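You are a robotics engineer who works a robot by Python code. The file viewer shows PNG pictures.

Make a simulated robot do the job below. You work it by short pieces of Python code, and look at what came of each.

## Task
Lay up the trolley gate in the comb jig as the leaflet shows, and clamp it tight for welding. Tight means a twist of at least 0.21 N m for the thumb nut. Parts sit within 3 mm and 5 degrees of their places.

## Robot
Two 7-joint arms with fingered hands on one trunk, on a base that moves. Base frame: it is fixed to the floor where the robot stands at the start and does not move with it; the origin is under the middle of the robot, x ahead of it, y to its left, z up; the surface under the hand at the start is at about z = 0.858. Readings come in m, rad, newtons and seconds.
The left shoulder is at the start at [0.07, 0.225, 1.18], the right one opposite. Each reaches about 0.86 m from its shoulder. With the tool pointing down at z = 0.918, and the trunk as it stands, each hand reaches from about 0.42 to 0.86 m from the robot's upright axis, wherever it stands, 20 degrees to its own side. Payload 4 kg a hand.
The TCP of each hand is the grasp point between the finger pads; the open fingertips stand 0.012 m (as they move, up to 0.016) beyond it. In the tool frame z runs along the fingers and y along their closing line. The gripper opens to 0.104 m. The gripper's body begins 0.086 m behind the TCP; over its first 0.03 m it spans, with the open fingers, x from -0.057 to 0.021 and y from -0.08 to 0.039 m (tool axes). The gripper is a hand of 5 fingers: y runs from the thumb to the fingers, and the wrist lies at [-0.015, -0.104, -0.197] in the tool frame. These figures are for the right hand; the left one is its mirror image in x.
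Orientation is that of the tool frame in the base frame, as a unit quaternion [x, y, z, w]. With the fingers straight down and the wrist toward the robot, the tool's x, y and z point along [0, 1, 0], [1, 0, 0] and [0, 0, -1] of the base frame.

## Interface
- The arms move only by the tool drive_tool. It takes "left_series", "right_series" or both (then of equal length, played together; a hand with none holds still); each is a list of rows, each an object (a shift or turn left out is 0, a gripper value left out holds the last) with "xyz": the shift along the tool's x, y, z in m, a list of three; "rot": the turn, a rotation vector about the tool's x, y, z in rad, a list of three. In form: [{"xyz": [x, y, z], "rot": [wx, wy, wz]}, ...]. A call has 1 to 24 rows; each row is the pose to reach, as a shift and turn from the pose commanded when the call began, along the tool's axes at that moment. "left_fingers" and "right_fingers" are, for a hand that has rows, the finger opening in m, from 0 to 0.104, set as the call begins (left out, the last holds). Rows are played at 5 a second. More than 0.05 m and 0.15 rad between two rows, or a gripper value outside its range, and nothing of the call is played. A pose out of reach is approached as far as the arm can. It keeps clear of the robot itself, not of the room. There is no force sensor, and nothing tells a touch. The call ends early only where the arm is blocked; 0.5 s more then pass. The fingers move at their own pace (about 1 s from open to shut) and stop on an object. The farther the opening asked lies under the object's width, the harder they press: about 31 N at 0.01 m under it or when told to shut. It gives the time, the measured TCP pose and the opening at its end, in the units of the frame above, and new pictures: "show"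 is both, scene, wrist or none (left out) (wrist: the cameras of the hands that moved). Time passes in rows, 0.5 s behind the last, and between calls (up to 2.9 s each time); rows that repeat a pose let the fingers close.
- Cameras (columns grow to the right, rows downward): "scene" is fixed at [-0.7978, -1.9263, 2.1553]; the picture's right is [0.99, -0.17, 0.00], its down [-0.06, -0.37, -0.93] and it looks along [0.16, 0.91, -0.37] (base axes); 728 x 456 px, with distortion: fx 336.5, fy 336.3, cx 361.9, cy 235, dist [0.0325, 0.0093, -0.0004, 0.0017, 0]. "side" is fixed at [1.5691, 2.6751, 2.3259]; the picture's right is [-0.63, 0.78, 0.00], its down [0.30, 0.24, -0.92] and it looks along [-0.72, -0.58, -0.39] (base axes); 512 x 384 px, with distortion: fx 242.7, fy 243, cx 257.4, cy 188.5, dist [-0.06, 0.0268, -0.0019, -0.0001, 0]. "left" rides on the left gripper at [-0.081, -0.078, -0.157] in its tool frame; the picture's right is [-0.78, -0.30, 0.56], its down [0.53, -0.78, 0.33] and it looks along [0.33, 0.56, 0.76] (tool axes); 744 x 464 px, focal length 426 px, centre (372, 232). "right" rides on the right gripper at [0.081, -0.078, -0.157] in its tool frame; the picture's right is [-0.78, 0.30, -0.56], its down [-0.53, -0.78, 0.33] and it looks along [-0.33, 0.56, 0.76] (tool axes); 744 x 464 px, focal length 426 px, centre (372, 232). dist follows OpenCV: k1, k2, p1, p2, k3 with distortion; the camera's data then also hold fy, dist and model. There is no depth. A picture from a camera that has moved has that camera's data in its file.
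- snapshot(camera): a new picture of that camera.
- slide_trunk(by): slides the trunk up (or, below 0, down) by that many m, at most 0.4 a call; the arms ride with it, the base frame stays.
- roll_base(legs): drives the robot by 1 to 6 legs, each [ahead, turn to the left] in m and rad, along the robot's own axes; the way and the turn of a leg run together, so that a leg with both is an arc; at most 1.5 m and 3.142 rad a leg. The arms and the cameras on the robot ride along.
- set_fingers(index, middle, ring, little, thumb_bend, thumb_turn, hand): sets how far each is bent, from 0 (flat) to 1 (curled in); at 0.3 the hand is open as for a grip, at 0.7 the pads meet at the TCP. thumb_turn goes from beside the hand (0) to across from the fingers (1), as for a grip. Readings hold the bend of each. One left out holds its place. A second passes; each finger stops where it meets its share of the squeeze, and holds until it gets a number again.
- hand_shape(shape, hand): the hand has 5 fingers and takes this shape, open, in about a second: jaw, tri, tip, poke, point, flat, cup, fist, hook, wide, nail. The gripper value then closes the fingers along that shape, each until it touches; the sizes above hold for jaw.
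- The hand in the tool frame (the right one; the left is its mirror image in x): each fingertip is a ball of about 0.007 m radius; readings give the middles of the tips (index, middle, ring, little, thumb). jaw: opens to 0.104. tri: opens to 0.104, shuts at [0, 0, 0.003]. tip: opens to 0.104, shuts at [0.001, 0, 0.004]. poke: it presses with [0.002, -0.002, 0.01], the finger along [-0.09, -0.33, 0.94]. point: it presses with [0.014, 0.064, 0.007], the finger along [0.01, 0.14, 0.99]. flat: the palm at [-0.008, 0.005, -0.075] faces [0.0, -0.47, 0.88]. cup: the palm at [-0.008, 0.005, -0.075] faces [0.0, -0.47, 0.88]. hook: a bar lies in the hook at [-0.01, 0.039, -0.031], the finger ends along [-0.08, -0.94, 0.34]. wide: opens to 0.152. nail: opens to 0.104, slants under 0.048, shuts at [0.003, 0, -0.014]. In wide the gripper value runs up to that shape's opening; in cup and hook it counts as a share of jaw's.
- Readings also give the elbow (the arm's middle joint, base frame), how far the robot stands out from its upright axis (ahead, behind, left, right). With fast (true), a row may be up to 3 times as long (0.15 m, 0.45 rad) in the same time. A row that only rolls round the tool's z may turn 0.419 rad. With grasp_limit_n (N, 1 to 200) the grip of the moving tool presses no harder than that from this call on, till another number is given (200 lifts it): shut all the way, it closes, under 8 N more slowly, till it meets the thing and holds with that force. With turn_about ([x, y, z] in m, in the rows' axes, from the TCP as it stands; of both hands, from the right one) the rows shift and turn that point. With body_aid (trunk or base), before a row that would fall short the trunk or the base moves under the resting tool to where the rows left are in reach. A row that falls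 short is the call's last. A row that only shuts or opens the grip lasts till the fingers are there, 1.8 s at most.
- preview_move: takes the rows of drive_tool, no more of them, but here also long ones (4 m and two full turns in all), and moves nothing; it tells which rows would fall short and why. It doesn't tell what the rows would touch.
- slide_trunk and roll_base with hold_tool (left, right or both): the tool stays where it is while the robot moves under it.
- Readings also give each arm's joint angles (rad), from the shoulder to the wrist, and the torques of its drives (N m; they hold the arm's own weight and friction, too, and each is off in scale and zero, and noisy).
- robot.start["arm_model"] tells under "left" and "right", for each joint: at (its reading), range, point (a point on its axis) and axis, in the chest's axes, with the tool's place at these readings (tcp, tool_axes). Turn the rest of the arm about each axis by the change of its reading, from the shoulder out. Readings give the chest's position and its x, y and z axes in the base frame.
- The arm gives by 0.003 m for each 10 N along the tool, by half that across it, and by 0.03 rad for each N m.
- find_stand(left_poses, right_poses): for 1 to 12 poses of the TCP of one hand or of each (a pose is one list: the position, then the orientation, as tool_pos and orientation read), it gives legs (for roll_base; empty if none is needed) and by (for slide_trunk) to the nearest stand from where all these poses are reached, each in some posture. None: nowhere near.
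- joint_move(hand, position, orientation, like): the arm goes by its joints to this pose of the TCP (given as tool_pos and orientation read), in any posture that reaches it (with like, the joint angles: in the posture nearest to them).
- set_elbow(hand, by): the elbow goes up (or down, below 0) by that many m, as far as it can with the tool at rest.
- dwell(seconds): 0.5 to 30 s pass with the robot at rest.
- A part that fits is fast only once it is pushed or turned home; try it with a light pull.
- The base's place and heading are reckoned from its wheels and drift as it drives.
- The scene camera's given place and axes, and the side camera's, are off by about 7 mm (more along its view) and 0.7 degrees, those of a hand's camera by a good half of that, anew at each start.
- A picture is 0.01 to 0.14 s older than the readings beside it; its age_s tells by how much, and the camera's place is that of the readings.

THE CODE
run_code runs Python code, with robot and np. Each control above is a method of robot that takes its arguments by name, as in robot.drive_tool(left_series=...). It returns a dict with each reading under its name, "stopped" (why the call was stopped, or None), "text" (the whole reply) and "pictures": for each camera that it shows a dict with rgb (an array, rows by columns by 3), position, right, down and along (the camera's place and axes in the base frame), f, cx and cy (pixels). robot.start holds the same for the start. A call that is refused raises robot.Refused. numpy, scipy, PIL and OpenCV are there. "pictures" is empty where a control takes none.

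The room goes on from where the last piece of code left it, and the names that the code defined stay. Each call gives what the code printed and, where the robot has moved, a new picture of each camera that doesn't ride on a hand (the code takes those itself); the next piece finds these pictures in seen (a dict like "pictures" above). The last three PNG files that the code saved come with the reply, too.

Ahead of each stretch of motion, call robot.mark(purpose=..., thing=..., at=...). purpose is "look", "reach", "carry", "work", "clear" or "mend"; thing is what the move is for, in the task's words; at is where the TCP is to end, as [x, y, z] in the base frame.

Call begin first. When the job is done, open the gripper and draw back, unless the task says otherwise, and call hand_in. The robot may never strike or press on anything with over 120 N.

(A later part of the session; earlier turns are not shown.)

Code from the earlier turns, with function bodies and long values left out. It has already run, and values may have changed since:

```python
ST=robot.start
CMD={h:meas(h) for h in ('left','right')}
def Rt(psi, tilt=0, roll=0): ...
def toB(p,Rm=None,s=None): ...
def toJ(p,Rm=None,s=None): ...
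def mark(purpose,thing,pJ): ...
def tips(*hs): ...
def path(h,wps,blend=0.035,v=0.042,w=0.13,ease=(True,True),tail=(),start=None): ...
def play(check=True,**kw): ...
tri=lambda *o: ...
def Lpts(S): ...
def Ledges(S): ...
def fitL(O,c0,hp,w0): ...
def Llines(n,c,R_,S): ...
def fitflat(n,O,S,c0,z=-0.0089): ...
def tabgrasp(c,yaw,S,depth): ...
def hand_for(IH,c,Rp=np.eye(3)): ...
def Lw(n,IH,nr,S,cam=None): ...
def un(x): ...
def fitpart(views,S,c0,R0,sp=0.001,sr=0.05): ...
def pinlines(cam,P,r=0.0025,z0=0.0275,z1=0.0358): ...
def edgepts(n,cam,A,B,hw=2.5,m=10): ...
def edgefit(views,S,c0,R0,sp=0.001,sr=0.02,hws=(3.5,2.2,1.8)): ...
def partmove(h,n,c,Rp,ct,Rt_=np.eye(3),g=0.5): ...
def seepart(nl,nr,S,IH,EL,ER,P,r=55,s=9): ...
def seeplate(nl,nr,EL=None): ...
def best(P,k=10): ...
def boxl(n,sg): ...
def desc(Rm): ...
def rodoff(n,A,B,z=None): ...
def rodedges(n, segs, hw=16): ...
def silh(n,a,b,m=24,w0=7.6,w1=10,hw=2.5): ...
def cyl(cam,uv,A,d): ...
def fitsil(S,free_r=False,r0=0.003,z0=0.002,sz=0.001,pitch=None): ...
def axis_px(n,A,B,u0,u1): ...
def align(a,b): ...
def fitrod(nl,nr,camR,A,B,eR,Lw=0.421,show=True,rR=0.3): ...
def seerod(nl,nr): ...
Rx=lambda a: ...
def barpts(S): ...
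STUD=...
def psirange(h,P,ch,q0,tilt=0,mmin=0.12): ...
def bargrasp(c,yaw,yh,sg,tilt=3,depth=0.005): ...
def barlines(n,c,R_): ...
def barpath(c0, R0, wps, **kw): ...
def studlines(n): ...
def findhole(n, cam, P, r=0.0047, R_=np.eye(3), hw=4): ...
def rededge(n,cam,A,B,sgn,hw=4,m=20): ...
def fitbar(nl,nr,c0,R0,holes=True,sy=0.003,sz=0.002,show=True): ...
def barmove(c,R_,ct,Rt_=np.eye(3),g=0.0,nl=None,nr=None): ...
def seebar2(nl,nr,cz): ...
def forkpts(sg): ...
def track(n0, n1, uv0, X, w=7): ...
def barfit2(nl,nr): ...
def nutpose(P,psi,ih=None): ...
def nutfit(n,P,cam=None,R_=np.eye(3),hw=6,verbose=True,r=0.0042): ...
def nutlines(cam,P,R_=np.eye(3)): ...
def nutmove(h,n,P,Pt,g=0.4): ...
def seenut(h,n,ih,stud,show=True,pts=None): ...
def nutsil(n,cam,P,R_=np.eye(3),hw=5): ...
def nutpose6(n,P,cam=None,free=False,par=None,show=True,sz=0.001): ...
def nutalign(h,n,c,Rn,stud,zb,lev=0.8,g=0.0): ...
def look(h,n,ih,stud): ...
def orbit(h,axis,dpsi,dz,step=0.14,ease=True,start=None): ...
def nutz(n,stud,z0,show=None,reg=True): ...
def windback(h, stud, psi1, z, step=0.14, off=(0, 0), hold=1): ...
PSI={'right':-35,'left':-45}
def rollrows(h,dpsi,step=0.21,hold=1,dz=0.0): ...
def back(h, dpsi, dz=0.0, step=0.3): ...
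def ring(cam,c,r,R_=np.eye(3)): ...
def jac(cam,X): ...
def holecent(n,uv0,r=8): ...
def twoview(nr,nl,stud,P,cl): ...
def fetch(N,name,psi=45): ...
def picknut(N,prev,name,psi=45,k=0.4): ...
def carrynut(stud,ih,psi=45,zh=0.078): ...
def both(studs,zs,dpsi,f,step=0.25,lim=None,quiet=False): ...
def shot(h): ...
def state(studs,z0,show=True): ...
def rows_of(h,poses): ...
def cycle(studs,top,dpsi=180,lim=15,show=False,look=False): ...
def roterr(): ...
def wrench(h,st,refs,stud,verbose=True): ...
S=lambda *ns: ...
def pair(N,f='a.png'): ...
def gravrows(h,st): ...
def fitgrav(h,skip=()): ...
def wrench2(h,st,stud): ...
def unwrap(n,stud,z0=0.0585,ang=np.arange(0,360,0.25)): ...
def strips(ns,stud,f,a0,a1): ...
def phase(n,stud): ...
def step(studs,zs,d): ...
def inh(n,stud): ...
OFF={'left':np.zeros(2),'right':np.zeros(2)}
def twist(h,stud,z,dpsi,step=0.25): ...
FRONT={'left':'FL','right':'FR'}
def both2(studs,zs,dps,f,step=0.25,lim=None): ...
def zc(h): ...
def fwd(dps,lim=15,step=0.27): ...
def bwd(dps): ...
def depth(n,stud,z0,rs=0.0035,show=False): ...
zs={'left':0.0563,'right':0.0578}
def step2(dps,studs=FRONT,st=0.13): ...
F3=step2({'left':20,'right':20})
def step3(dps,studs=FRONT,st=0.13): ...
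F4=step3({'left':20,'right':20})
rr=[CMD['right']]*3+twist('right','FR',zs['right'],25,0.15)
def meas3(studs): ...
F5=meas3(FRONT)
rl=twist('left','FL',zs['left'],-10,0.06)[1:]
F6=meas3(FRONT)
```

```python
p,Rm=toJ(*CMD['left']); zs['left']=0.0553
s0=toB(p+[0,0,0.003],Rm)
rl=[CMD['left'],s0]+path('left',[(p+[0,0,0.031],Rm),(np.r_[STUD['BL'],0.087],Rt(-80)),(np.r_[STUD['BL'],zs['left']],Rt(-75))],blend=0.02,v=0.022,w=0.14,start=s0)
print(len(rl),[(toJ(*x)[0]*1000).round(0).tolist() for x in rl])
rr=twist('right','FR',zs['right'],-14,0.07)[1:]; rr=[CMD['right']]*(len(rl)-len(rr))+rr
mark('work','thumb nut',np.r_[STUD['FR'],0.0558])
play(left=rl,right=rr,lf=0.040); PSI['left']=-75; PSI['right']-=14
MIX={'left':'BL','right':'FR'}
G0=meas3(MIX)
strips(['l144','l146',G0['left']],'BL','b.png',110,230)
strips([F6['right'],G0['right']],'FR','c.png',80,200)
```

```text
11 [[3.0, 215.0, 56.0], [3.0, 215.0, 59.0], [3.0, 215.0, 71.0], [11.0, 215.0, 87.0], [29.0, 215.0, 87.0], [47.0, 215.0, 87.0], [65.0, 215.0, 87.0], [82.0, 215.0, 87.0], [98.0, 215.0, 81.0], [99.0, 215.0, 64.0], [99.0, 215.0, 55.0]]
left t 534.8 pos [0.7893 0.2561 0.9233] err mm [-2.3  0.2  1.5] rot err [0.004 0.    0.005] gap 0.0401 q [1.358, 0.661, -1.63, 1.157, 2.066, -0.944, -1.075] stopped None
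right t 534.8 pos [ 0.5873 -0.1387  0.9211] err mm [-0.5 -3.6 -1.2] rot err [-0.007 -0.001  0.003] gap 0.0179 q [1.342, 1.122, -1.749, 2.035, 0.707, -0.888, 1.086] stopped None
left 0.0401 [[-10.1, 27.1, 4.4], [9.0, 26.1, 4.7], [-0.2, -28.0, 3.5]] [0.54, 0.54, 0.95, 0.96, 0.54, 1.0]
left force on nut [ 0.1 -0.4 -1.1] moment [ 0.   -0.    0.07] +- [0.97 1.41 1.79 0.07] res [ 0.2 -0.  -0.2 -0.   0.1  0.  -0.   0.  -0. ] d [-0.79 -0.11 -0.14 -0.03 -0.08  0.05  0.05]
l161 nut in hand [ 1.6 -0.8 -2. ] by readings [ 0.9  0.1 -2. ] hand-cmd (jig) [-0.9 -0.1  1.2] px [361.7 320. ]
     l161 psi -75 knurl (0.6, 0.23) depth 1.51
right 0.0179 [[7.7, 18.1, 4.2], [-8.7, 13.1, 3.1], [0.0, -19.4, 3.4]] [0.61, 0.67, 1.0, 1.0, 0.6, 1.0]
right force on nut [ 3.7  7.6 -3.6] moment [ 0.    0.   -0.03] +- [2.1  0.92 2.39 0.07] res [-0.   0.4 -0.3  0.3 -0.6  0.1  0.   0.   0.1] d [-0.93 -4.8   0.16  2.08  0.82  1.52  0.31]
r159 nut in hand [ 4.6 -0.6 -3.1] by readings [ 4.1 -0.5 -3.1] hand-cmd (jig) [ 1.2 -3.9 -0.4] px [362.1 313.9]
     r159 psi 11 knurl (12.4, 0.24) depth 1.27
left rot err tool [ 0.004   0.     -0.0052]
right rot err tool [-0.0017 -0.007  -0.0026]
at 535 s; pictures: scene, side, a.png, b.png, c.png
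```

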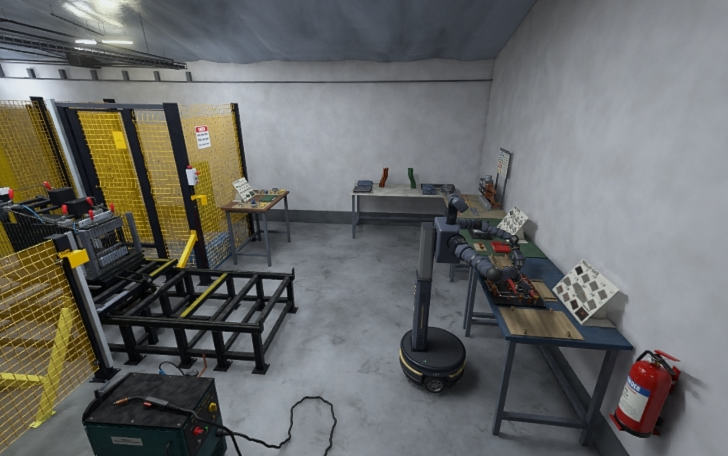

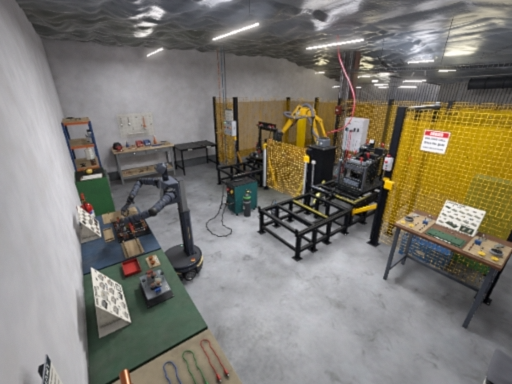

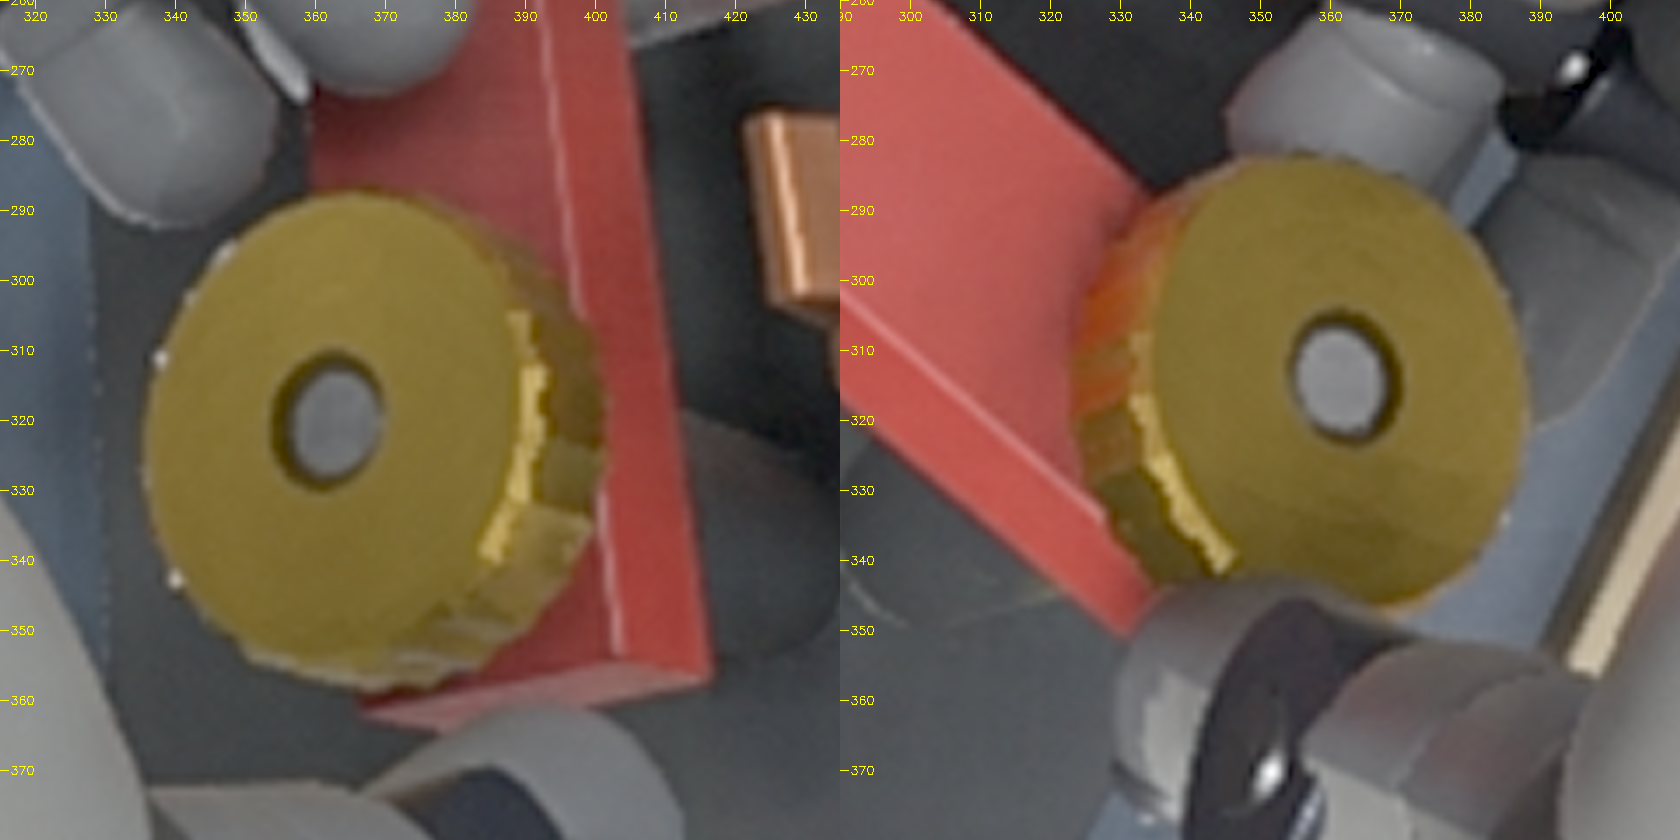

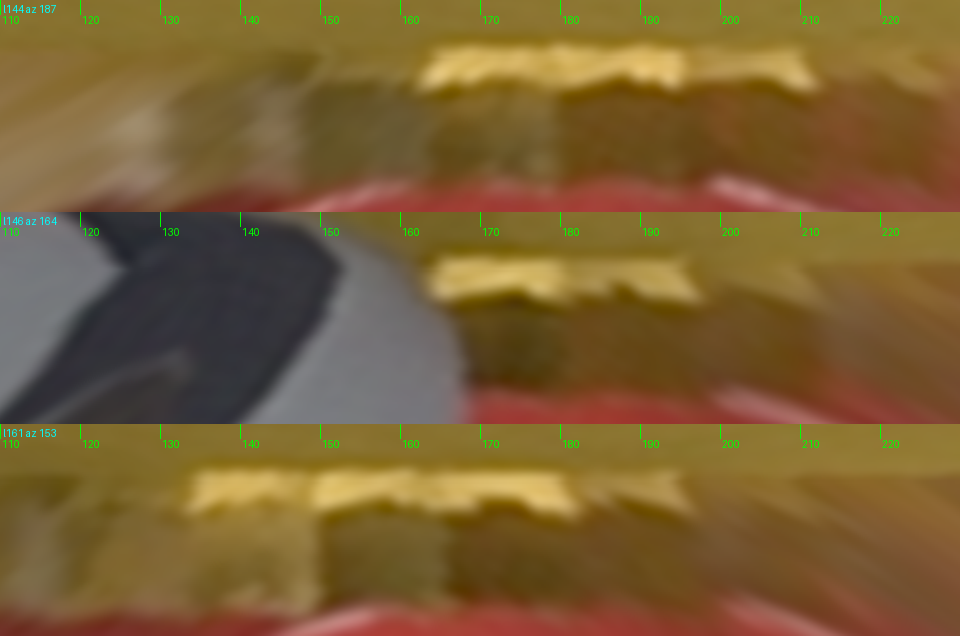

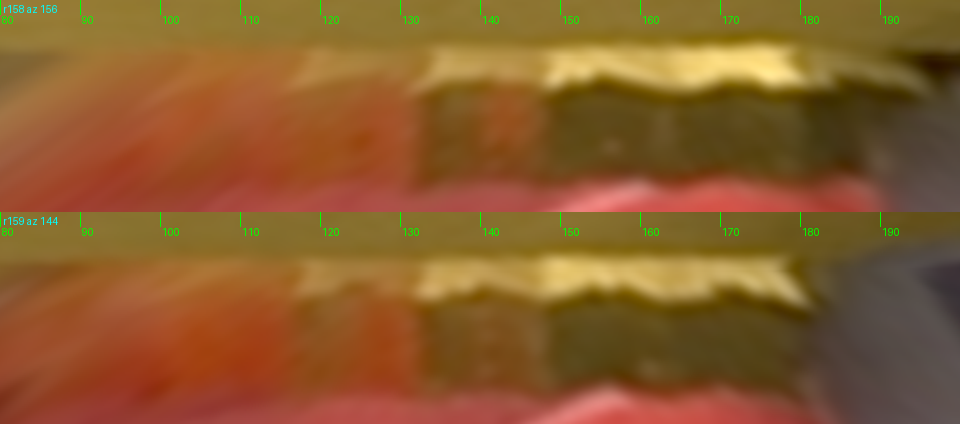

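```python
OFF['left']=np.array([0.0012,0.0003]); OFF['right']=np.array([-0.0005,0.0]); zs['right']=0.0565
mark('mend','thumb nut',np.r_[STUD['FR'],0.0565])
rr=[CMD['right']]*2+twist('right','FR',zs['right'],24,0.2); rl=[twist('left','BL',zs['left'],10)[0]]
play(left=rl,right=rr,rf=0.040); PSI['right']+=24
H0=meas3(MIX)
mark('work','thumb nut',np.r_[STUD['FR'],0.0565])
play(left=[CMD['left']]*2,right=[CMD['right']]*2,lf=0.0,rf=0.0,grasp_limit_n=20)
H1=meas3(MIX)
strips(['r157',H0['right'],H1['right']],'FR','c.png',100,220)
```

```text
left t 536.8 pos [0.792  0.2569 0.9225] err mm [-0.8  1.   0.7] rot err [0.002 0.    0.005] gap 0.0401 q [1.358, 0.656, -1.627, 1.147, 2.068, -0.948, -1.08] stopped None
right t 536.8 pos [ 0.5877 -0.1331  0.9228] err mm [ 0.4  1.9 -0.2] rot err [0.001 0.002 0.007] gap 0.0406 q [1.422, 1.152, -1.824, 1.932, 1.122, -0.613, 0.393] stopped None
left 0.0401 [[-10.1, 27.1, 4.4], [9.0, 26.1, 4.7], [-0.2, -28.0, 3.5]] [0.54, 0.54, 0.95, 0.96, 0.54, 1.0]
left force on nut [ 0.  -0.1 -0.5] moment [-0.    0.    0.02] +- [0.97 1.41 1.78 0.07] res [ 0.1  0.2 -0.1  0.2 -0.1  0.1  0.  -0.   0. ] d [-0.41 -0.31 -0.09 -0.17 -0.   -0.02  0.01]
l162 nut in hand [-0.3  0.2 -2.5] by readings [-0.4  0.6 -2.5] hand-cmd (jig) [-1.   0.3  0.7] px [364.  315.6]
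     l162 psi -75 knurl (14.6, 0.25) depth 1.45
right 0.0406 [[8.9, 27.2, 4.3], [-8.3, 26.5, 4.2], [0.4, -28.3, 3.4]] [0.55, 0.55, 0.95, 0.96, 0.54, 1.0]
right force on nut [ 0.2  0.2 -1.4] moment [ 0.   -0.   -0.04] +- [2.15 1.12 2.57 0.07] res [ 0.7 -0.6 -0.2 -0.2  0.3 -0.2 -0.   0.  -0. ] d [-1.42  0.71 -0.33  0.03 -0.06 -0.04  0.03]
r160 nut in hand [-1.  -0.8 -2.2] by readings [-1.3 -1.  -2.2] hand-cmd (jig) [ 0.5  1.6 -0.2] px [370.9 320.6]
     r160 psi 35 knurl (12.4, 0.2) depth 1.48
left rot err tool [ 0.002   0.     -0.0052]
right rot err tool [ 0.0011  0.0016 -0.0072]
left t 539.0 pos [0.7921 0.2567 0.9222] err mm [-0.7  0.8  0.4] rot err [0.002 0.004 0.007] gap 0.0212 q [1.358, 0.656, -1.627, 1.147, 2.068, -0.948, -1.079] stopped None
right t 539.0 pos [ 0.5878 -0.1332  0.9223] err mm [ 0.5  1.8 -0.7] rot err [0.001 0.002 0.003] gap 0.0217 q [1.422, 1.152, -1.824, 1.932, 1.121, -0.614, 0.396] stopped None
left 0.0212 [[-8.9, 17.4, 4.1], [8.2, 17.2, 2.5], [-1.1, -19.5, 3.5]] [0.62, 0.63, 1.0, 1.0, 0.6, 1.0]
left force on nut [ 0.7 -0.6  1.4] moment [ 0.    0.   -0.04] +- [0.97 1.41 1.78 0.07] res [ 0.1  0.2 -0.2  0.2  0.1  0.1 -0.   0.   0. ] d [ 0.91 -0.63  0.87 -0.06  0.1   0.21 -0.04]
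l163 nut in hand [-0.5 -0.2 -2.8] by readings [-0.5  0.3 -2.8] hand-cmd (jig) [-0.8  0.2  0.4] px [364.1 316. ]
     l163 psi -75 knurl (14.4, 0.37) depth 1.28
right 0.0217 [[9.0, 16.5, 3.9], [-7.6, 17.9, 4.2], [1.1, -19.0, 3.2]] [0.63, 0.62, 1.0, 1.0, 0.61, 1.0]
right force on nut [ 0.1  0.5 -0.1] moment [-0. -0. -0.] +- [2.15 1.12 2.57 0.07] res [ 0.3 -0.2 -0.1 -0.1  0.3 -0.1 -0.  -0.  -0. ] d [-0.41  0.05  0.07  0.27 -0.03  0.09  0.02]
r161 nut in hand [-0.8 -0.9 -2.7] by readings [-1.1 -1.  -2.7] hand-cmd (jig) [ 0.7  1.5 -0.7] px [371.1 320.4]
     r161 psi 35 knurl (11.9, 0.22) depth 1.35
left rot err tool [ 0.002  -0.004  -0.0072]
right rot err tool [ 0.0011  0.0016 -0.0028]
at 539 s; pictures: scene, side, a.png, c.png
```

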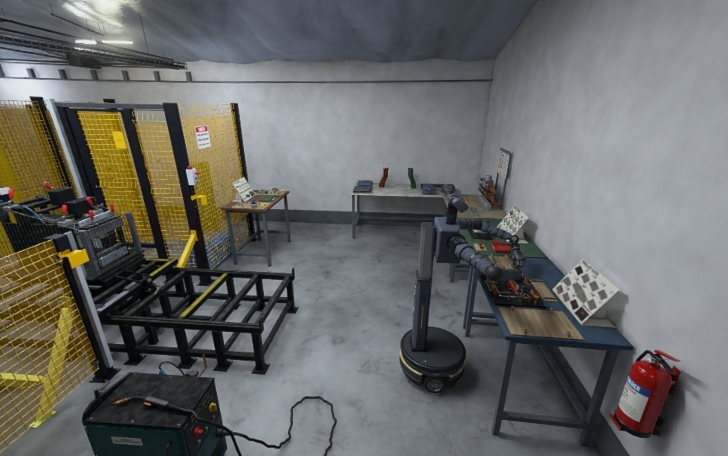

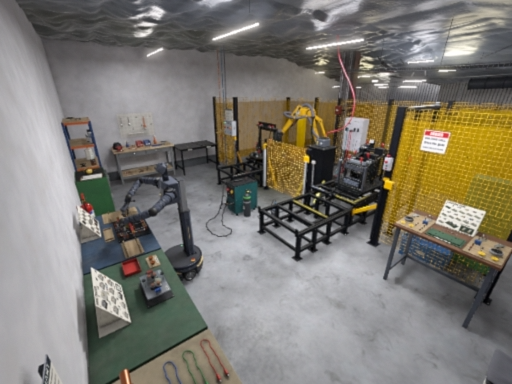

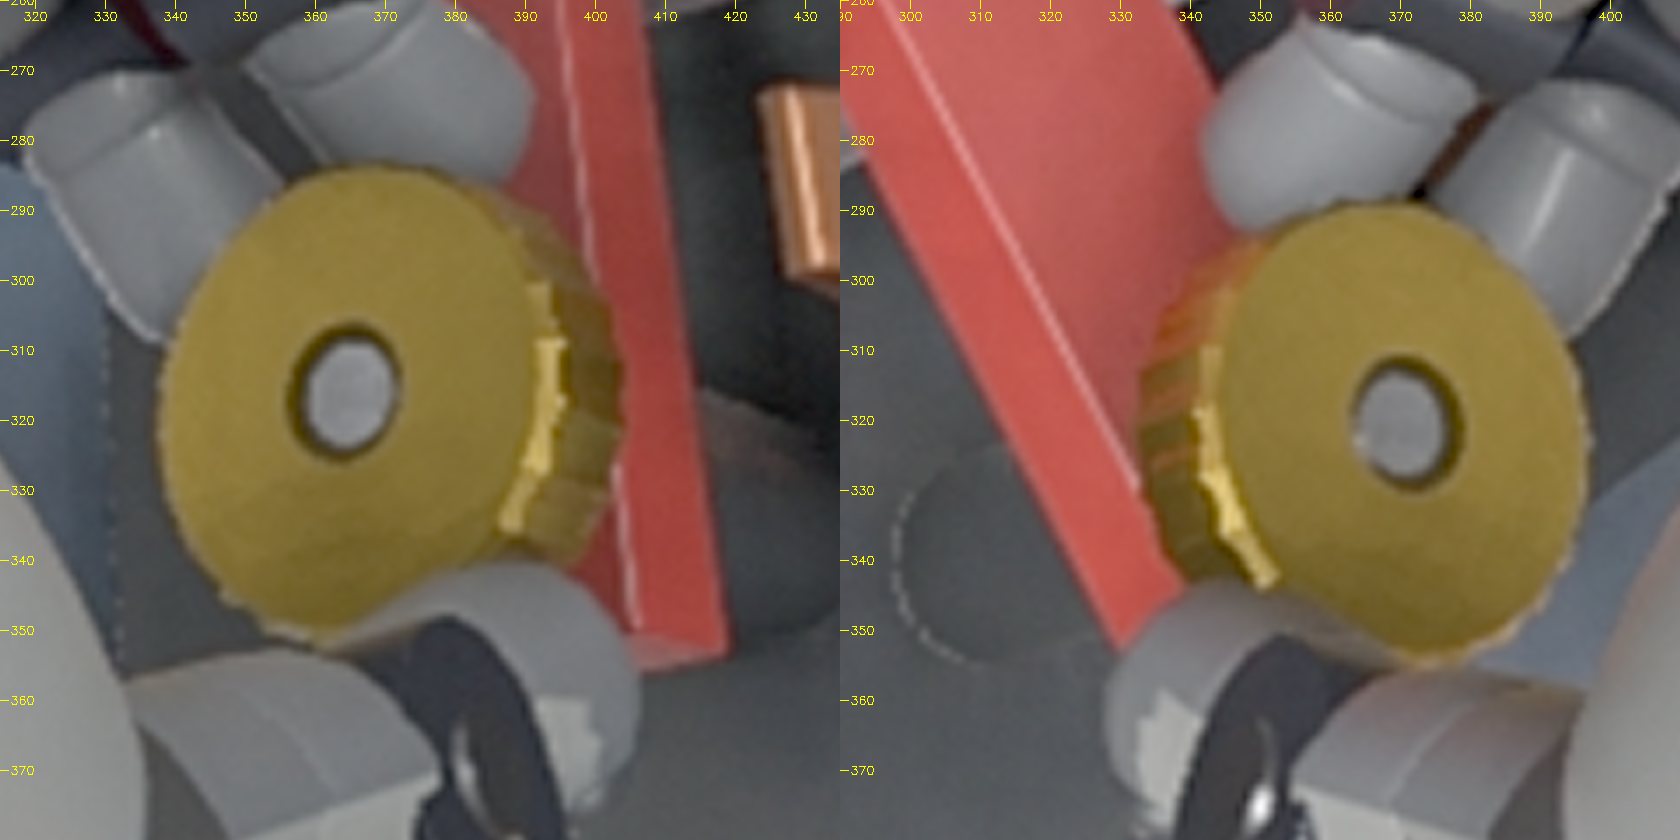

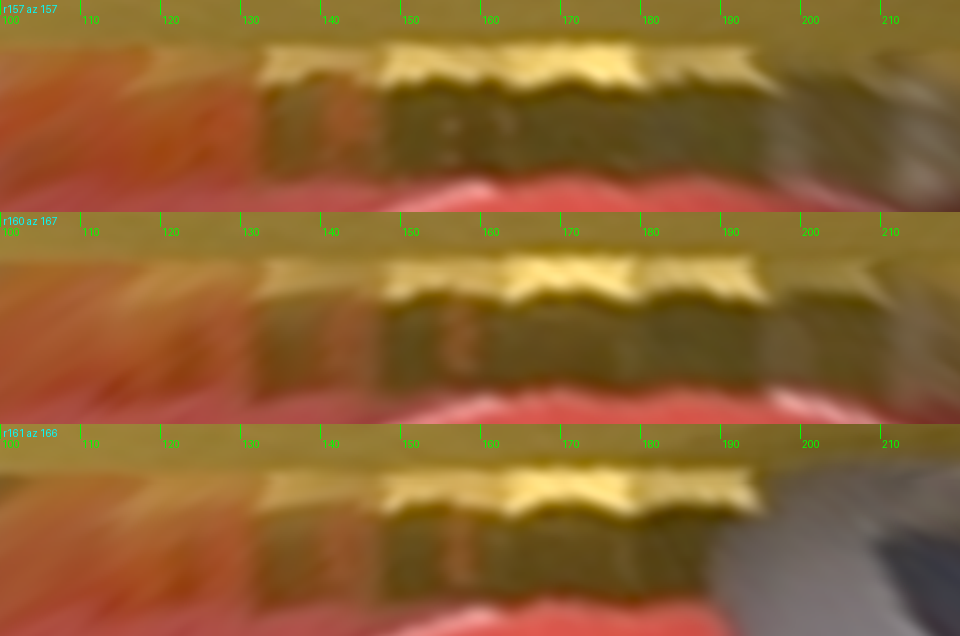

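```python
H2=step3({'left':11,'right':11},MIX,st=0.065)
strips([H1['left'],H2['left']],'BL','b.png',100,220)
strips([H1['right'],H2['right']],'FR','c.png',100,220)
```

```text
left t 540.8 pos [0.7925 0.257  0.9225] err mm [-0.3  1.1  0.7] rot err [-0.008  0.005  0.005] gap 0.0211 q [1.337, 0.59, -1.573, 1.007, 2.121, -1.119, -1.318] stopped None
right t 540.8 pos [ 0.588  -0.1326  0.9218] err mm [ 0.7  2.4 -1.2] rot err [0.004 0.002 0.005] gap 0.0192 q [1.391, 1.147, -1.798, 1.991, 0.888, -0.714, 0.757] stopped None
left 0.0211 [[-8.9, 17.4, 4.1], [8.2, 17.2, 2.5], [-1.6, -19.3, 2.5]] [0.62, 0.63, 1.0, 1.0, 0.6, 1.0]
left force on nut [0.3 0.3 5.1] moment [ 0.   -0.   -0.06] +- [0.93 1.34 1.71 0.07] res [-0.1  0.   0.  -0.2  0.2 -0.  -0.   0.  -0. ] d [ 3.04  0.1   1.72  0.22  0.35  0.08 -0.01]
l164 nut in hand [-0.9  0.2 -2.6] by readings [-1.3  1.  -2.6] hand-cmd (jig) [0.  0.8 0.6] px [364.8 314.9]
     l164 psi -86 knurl (0.3, 0.21) depth 1.22
right 0.0192 [[9.0, 16.5, 3.9], [-8.7, 17.8, 3.8], [-2.4, -19.5, 3.2]] [0.63, 0.62, 1.0, 1.0, 0.62, 1.0]
right force on nut [ 1.2 -1.5  1.8] moment [ 0.  -0.  -0.1] +- [2.19 1.01 2.53 0.07] res [ 0.4 -0.7 -0.  -0.1  0.2 -0.3 -0.   0.  -0. ] d [ 0.76  1.65  1.02 -0.79 -0.4   0.04  0.04]
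r162 nut in hand [-1.6 -0.7 -2.4] by readings [-1.9 -0.7 -2.4] hand-cmd (jig) [ 0.4  2.  -0.4] px [372.2 320.9]
     r162 psi 24 knurl (12.7, 0.17) depth 1.39
left rot err tool [-0.0083 -0.0032 -0.005 ]
right rot err tool [ 0.0011  0.0043 -0.005 ]
at 541 s; pictures: scene, side, a.png, b.png, c.png
```

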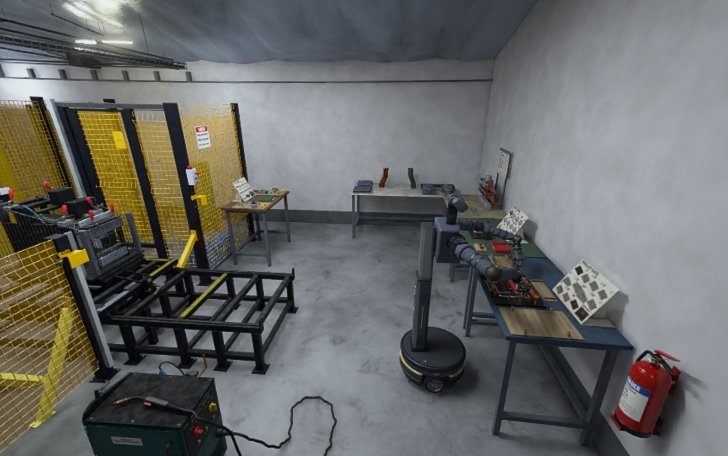

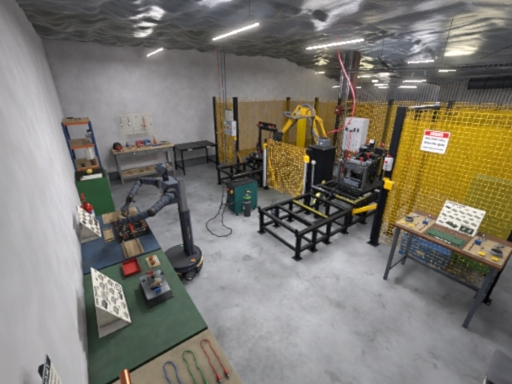

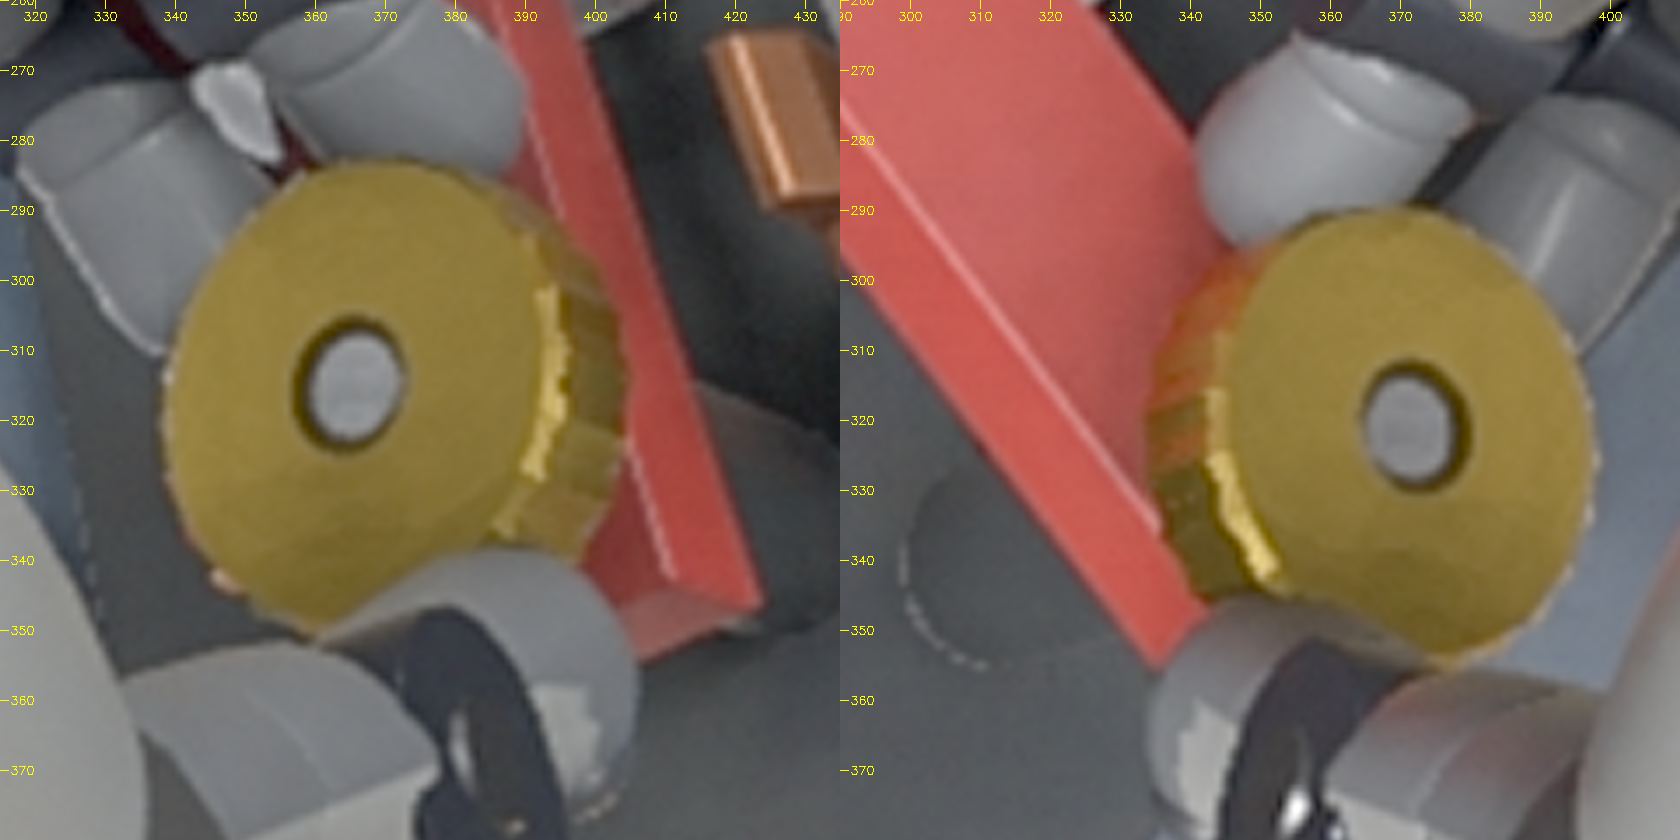

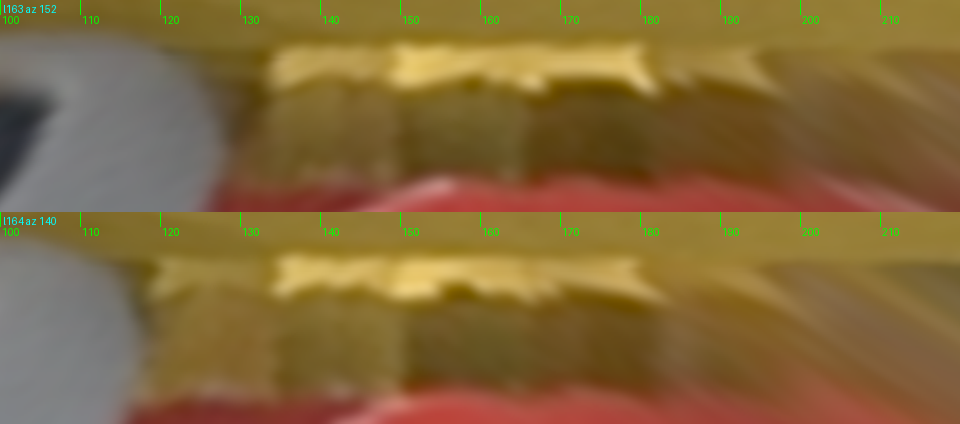

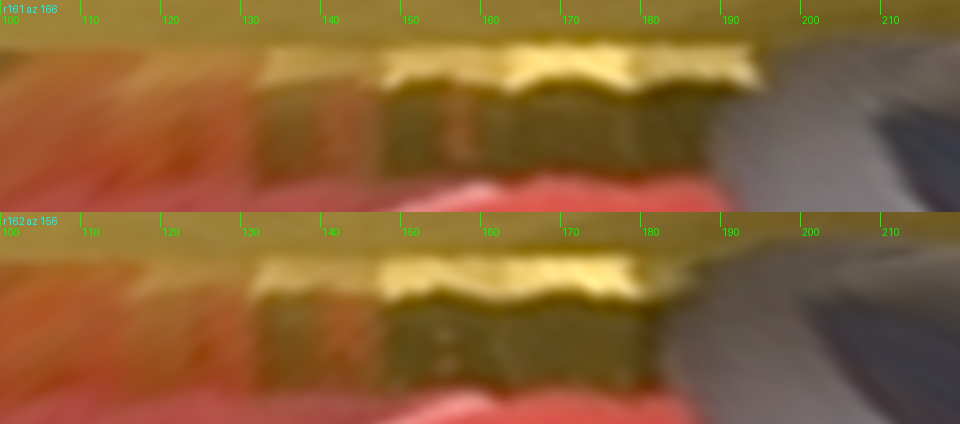

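```python
H3=step3({'left':9,'right':9},MIX,st=0.08)
strips([H2['left'],H3['left']],'BL','b.png',100,220)
strips([H2['right'],H3['right']],'FR','c.png',100,220)
```

```text
left t 541.9 pos [0.7935 0.2564 0.9239] err mm [0.7 0.5 2.1] rot err [-0.003  0.005  0.011] gap 0.021 q [1.333, 0.525, -1.548, 0.892, 2.133, -1.25, -1.482] stopped None
right t 541.9 pos [ 0.5878 -0.1347  0.9231] err mm [0.5 0.3 0.1] rot err [-0.001  0.001  0.012] gap 0.0189 q [1.353, 1.131, -1.758, 2.025, 0.759, -0.829, 0.984] stopped None
left 0.021 [[-9.6, 18.2, 4.2], [10.0, 16.3, 3.0], [-1.6, -19.3, 2.5]] [0.62, 0.64, 1.0, 1.0, 0.6, 1.0]
left force on nut [-1.6  1.1  4.1] moment [ 0.   -0.   -0.12] +- [0.93 1.27 1.7  0.07] res [-0.3  0.2  0.1 -0.2  0.3 -0.  -0.   0.1 -0. ] d [ 2.03 -0.12  0.75  0.55  0.25 -0.51  0.01]
l165 nut in hand [-0.8  0.7 -1.2] by readings [-1.9  1.6 -1.2] hand-cmd (jig) [0.8 1.2 1.9] px [366.  314.5]
     l165 psi -95 knurl (14.7, 0.17) depth 1.22
right 0.0189 [[10.1, 14.9, 3.8], [-8.7, 17.8, 3.8], [-2.6, -19.7, 2.0]] [0.64, 0.62, 1.0, 1.0, 0.62, 1.0]
right force on nut [ 0.5 -2.9  0.1] moment [-0.   -0.   -0.21] +- [2.11 0.93 2.43 0.07] res [ 0.3  0.1 -0.1 -0.2  0.3  0.1 -0.  -0.  -0. ] d [ 0.1   1.44  0.19 -1.41 -0.45 -0.61  0.07]
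r163 nut in hand [-1.3 -0.2 -1.8] by readings [-0.7 -0.4 -1.8] hand-cmd (jig) [0.7 0.7 0.2] px [371.1 319.8]
     r163 psi 15 knurl (11.8, 0.23) depth 1.25
left rot err tool [-0.0046 -0.0032 -0.0108]
right rot err tool [ 0.0014 -0.0014 -0.012 ]
at 542 s; pictures: scene, side, a.png, b.png, c.png
```

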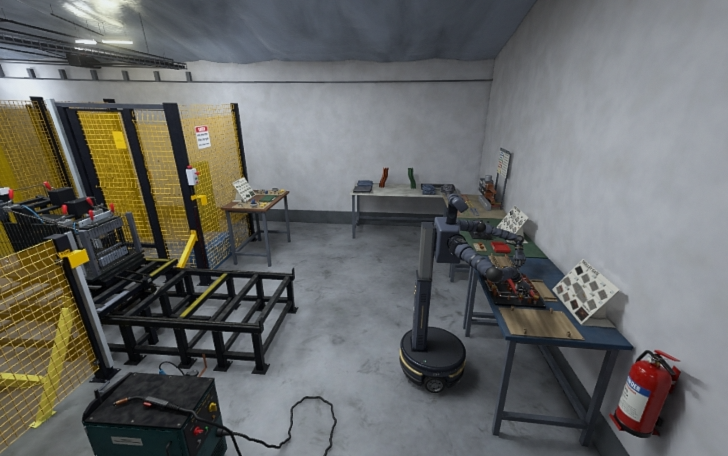

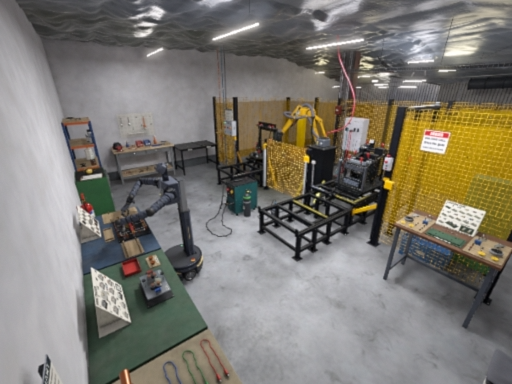

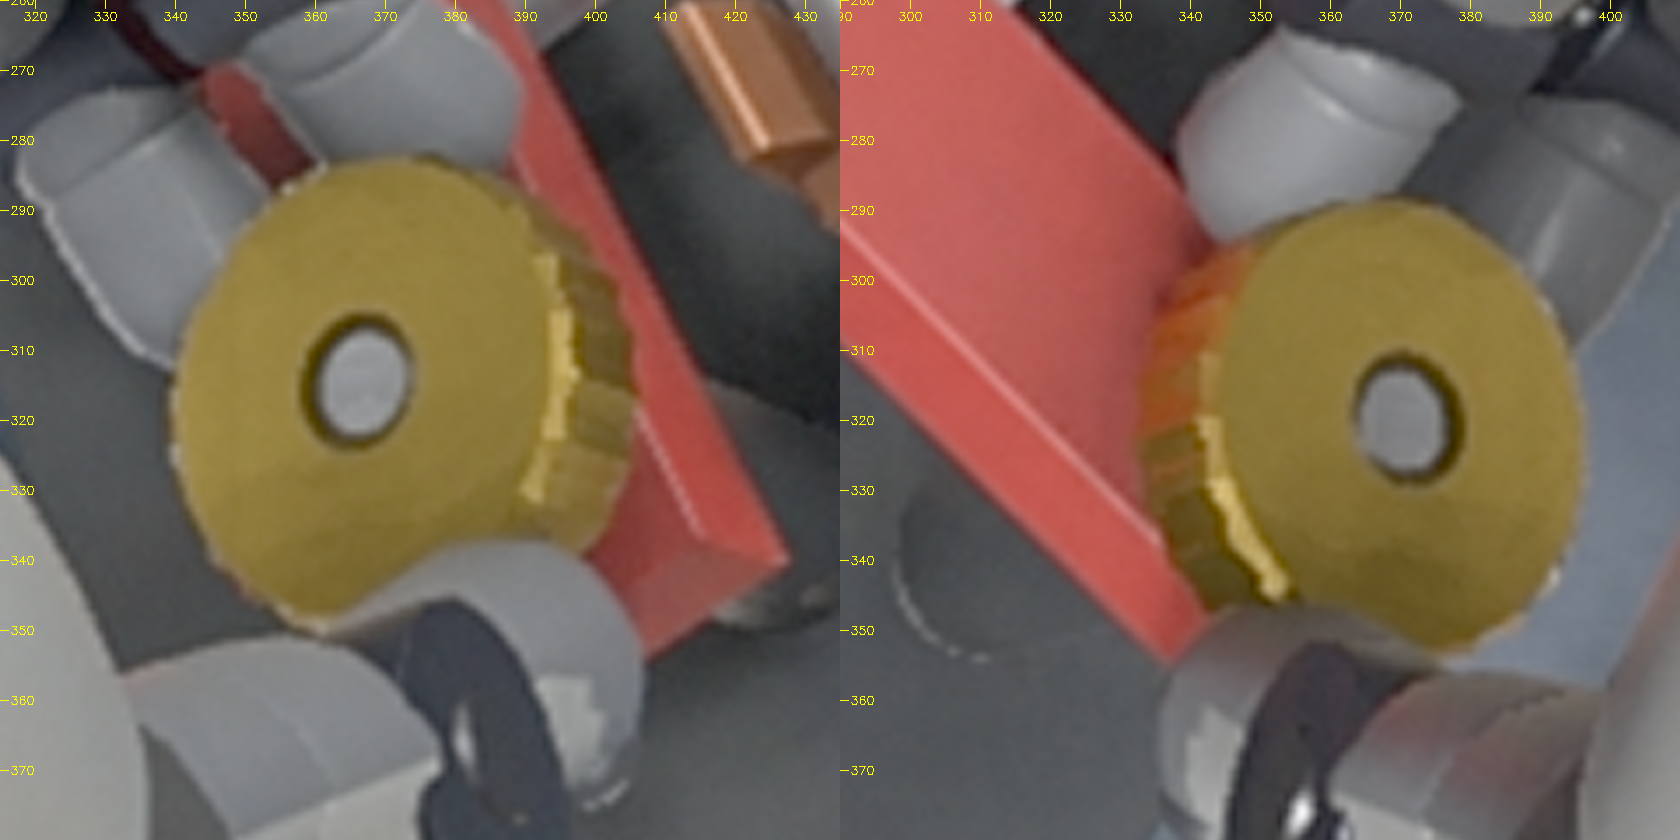

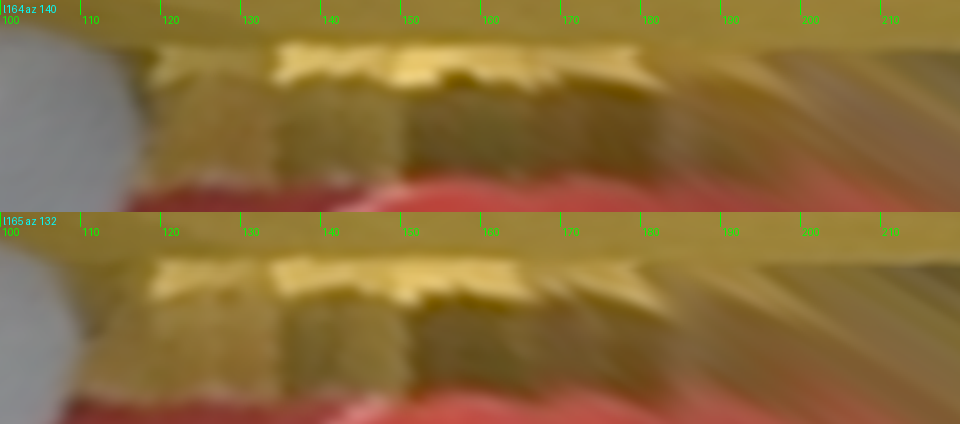

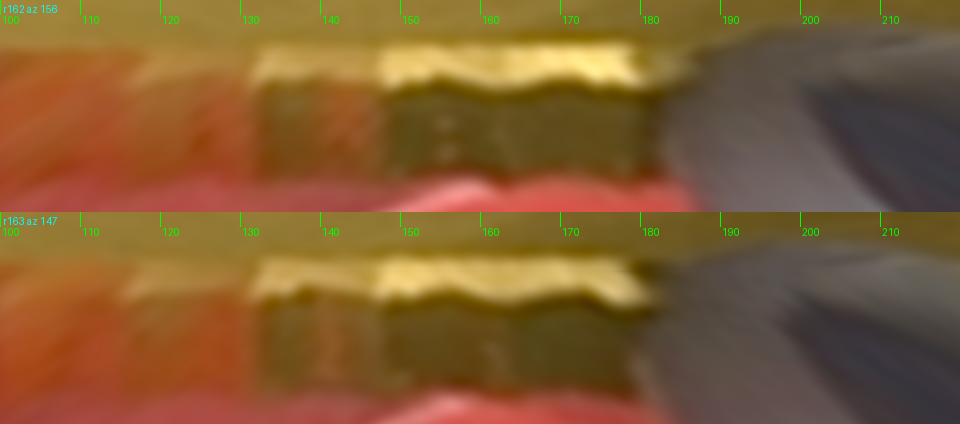

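```python
H4=step3({'left':9,'right':9},MIX,st=0.08)
strips([H3['left'],H4['left']],'BL','b.png',90,210)
strips([H3['right'],H4['right']],'FR','c.png',90,210)
```

```text
left t 543.0 pos [0.7958 0.2547 0.924 ] err mm [ 3.  -1.2  2.2] rot err [-0.007  0.004  0.01 ] gap 0.0205 q [1.339, 0.445, -1.531, 0.754, 2.133, -1.388, -1.655] stopped None
right t 543.0 pos [ 0.593  -0.1296  0.9245] err mm [5.7 5.4 1.5] rot err [ 0.005 -0.003  0.012] gap 0.0161 q [1.319, 1.096, -1.719, 2.049, 0.667, -0.96, 1.196] stopped None
left 0.0205 [[-8.5, 19.5, 3.7], [7.9, 15.5, 3.4], [4.6, -16.8, 2.0]] [0.61, 0.64, 1.0, 1.0, 0.62, 1.0]
left force on nut [-3.3  6.   3. ] moment [ 0.    0.   -0.22] +- [0.97 1.22 1.71 0.07] res [-0.1  0.6  0.1  0.4  0.1  0.1 -0.   0.   0. ] d [ 0.24  1.81 -0.87 -0.68 -0.55 -1.51  0.02]
l166 nut in hand [-3.5  1.1 -1.1] by readings [-3.6  1.4 -1.1] hand-cmd (jig) [2.6 0.2 2.1] px [370.8 310.9]
     l166 psi -104 knurl (14.4, 0.35) depth 1.18
right 0.0161 [[7.7, 10.2, 1.7], [-9.9, 14.0, 2.9], [13.7, 1.7, -4.6]] [0.7, 0.66, 1.0, 1.0, 0.78, 0.95]
right force on nut [-13.4 -12.    6.2] moment [-0.   -0.01 -0.34] +- [1.94 0.86 2.3  0.07] res [ 0.8 -0.5  0.1 -0.6  1.2  0.  -0.1 -0.  -0.1] d [-1.77  8.76 -2.21 -2.13 -0.28 -3.54 -0.34]
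r164 nut in hand [-7.6 -4.5 -0.7] by readings [-6.8 -5.1 -0.7] hand-cmd (jig) [4.8 7.3 1.3] px [378.  335.6]
     r164 psi 6 knurl (10.1, 0.15) depth 0.21
left rot err tool [-0.0083  0.0001 -0.0101]
right rot err tool [-0.0024  0.0059 -0.0119]
at 543 s; pictures: scene, side, a.png, b.png, c.png
```

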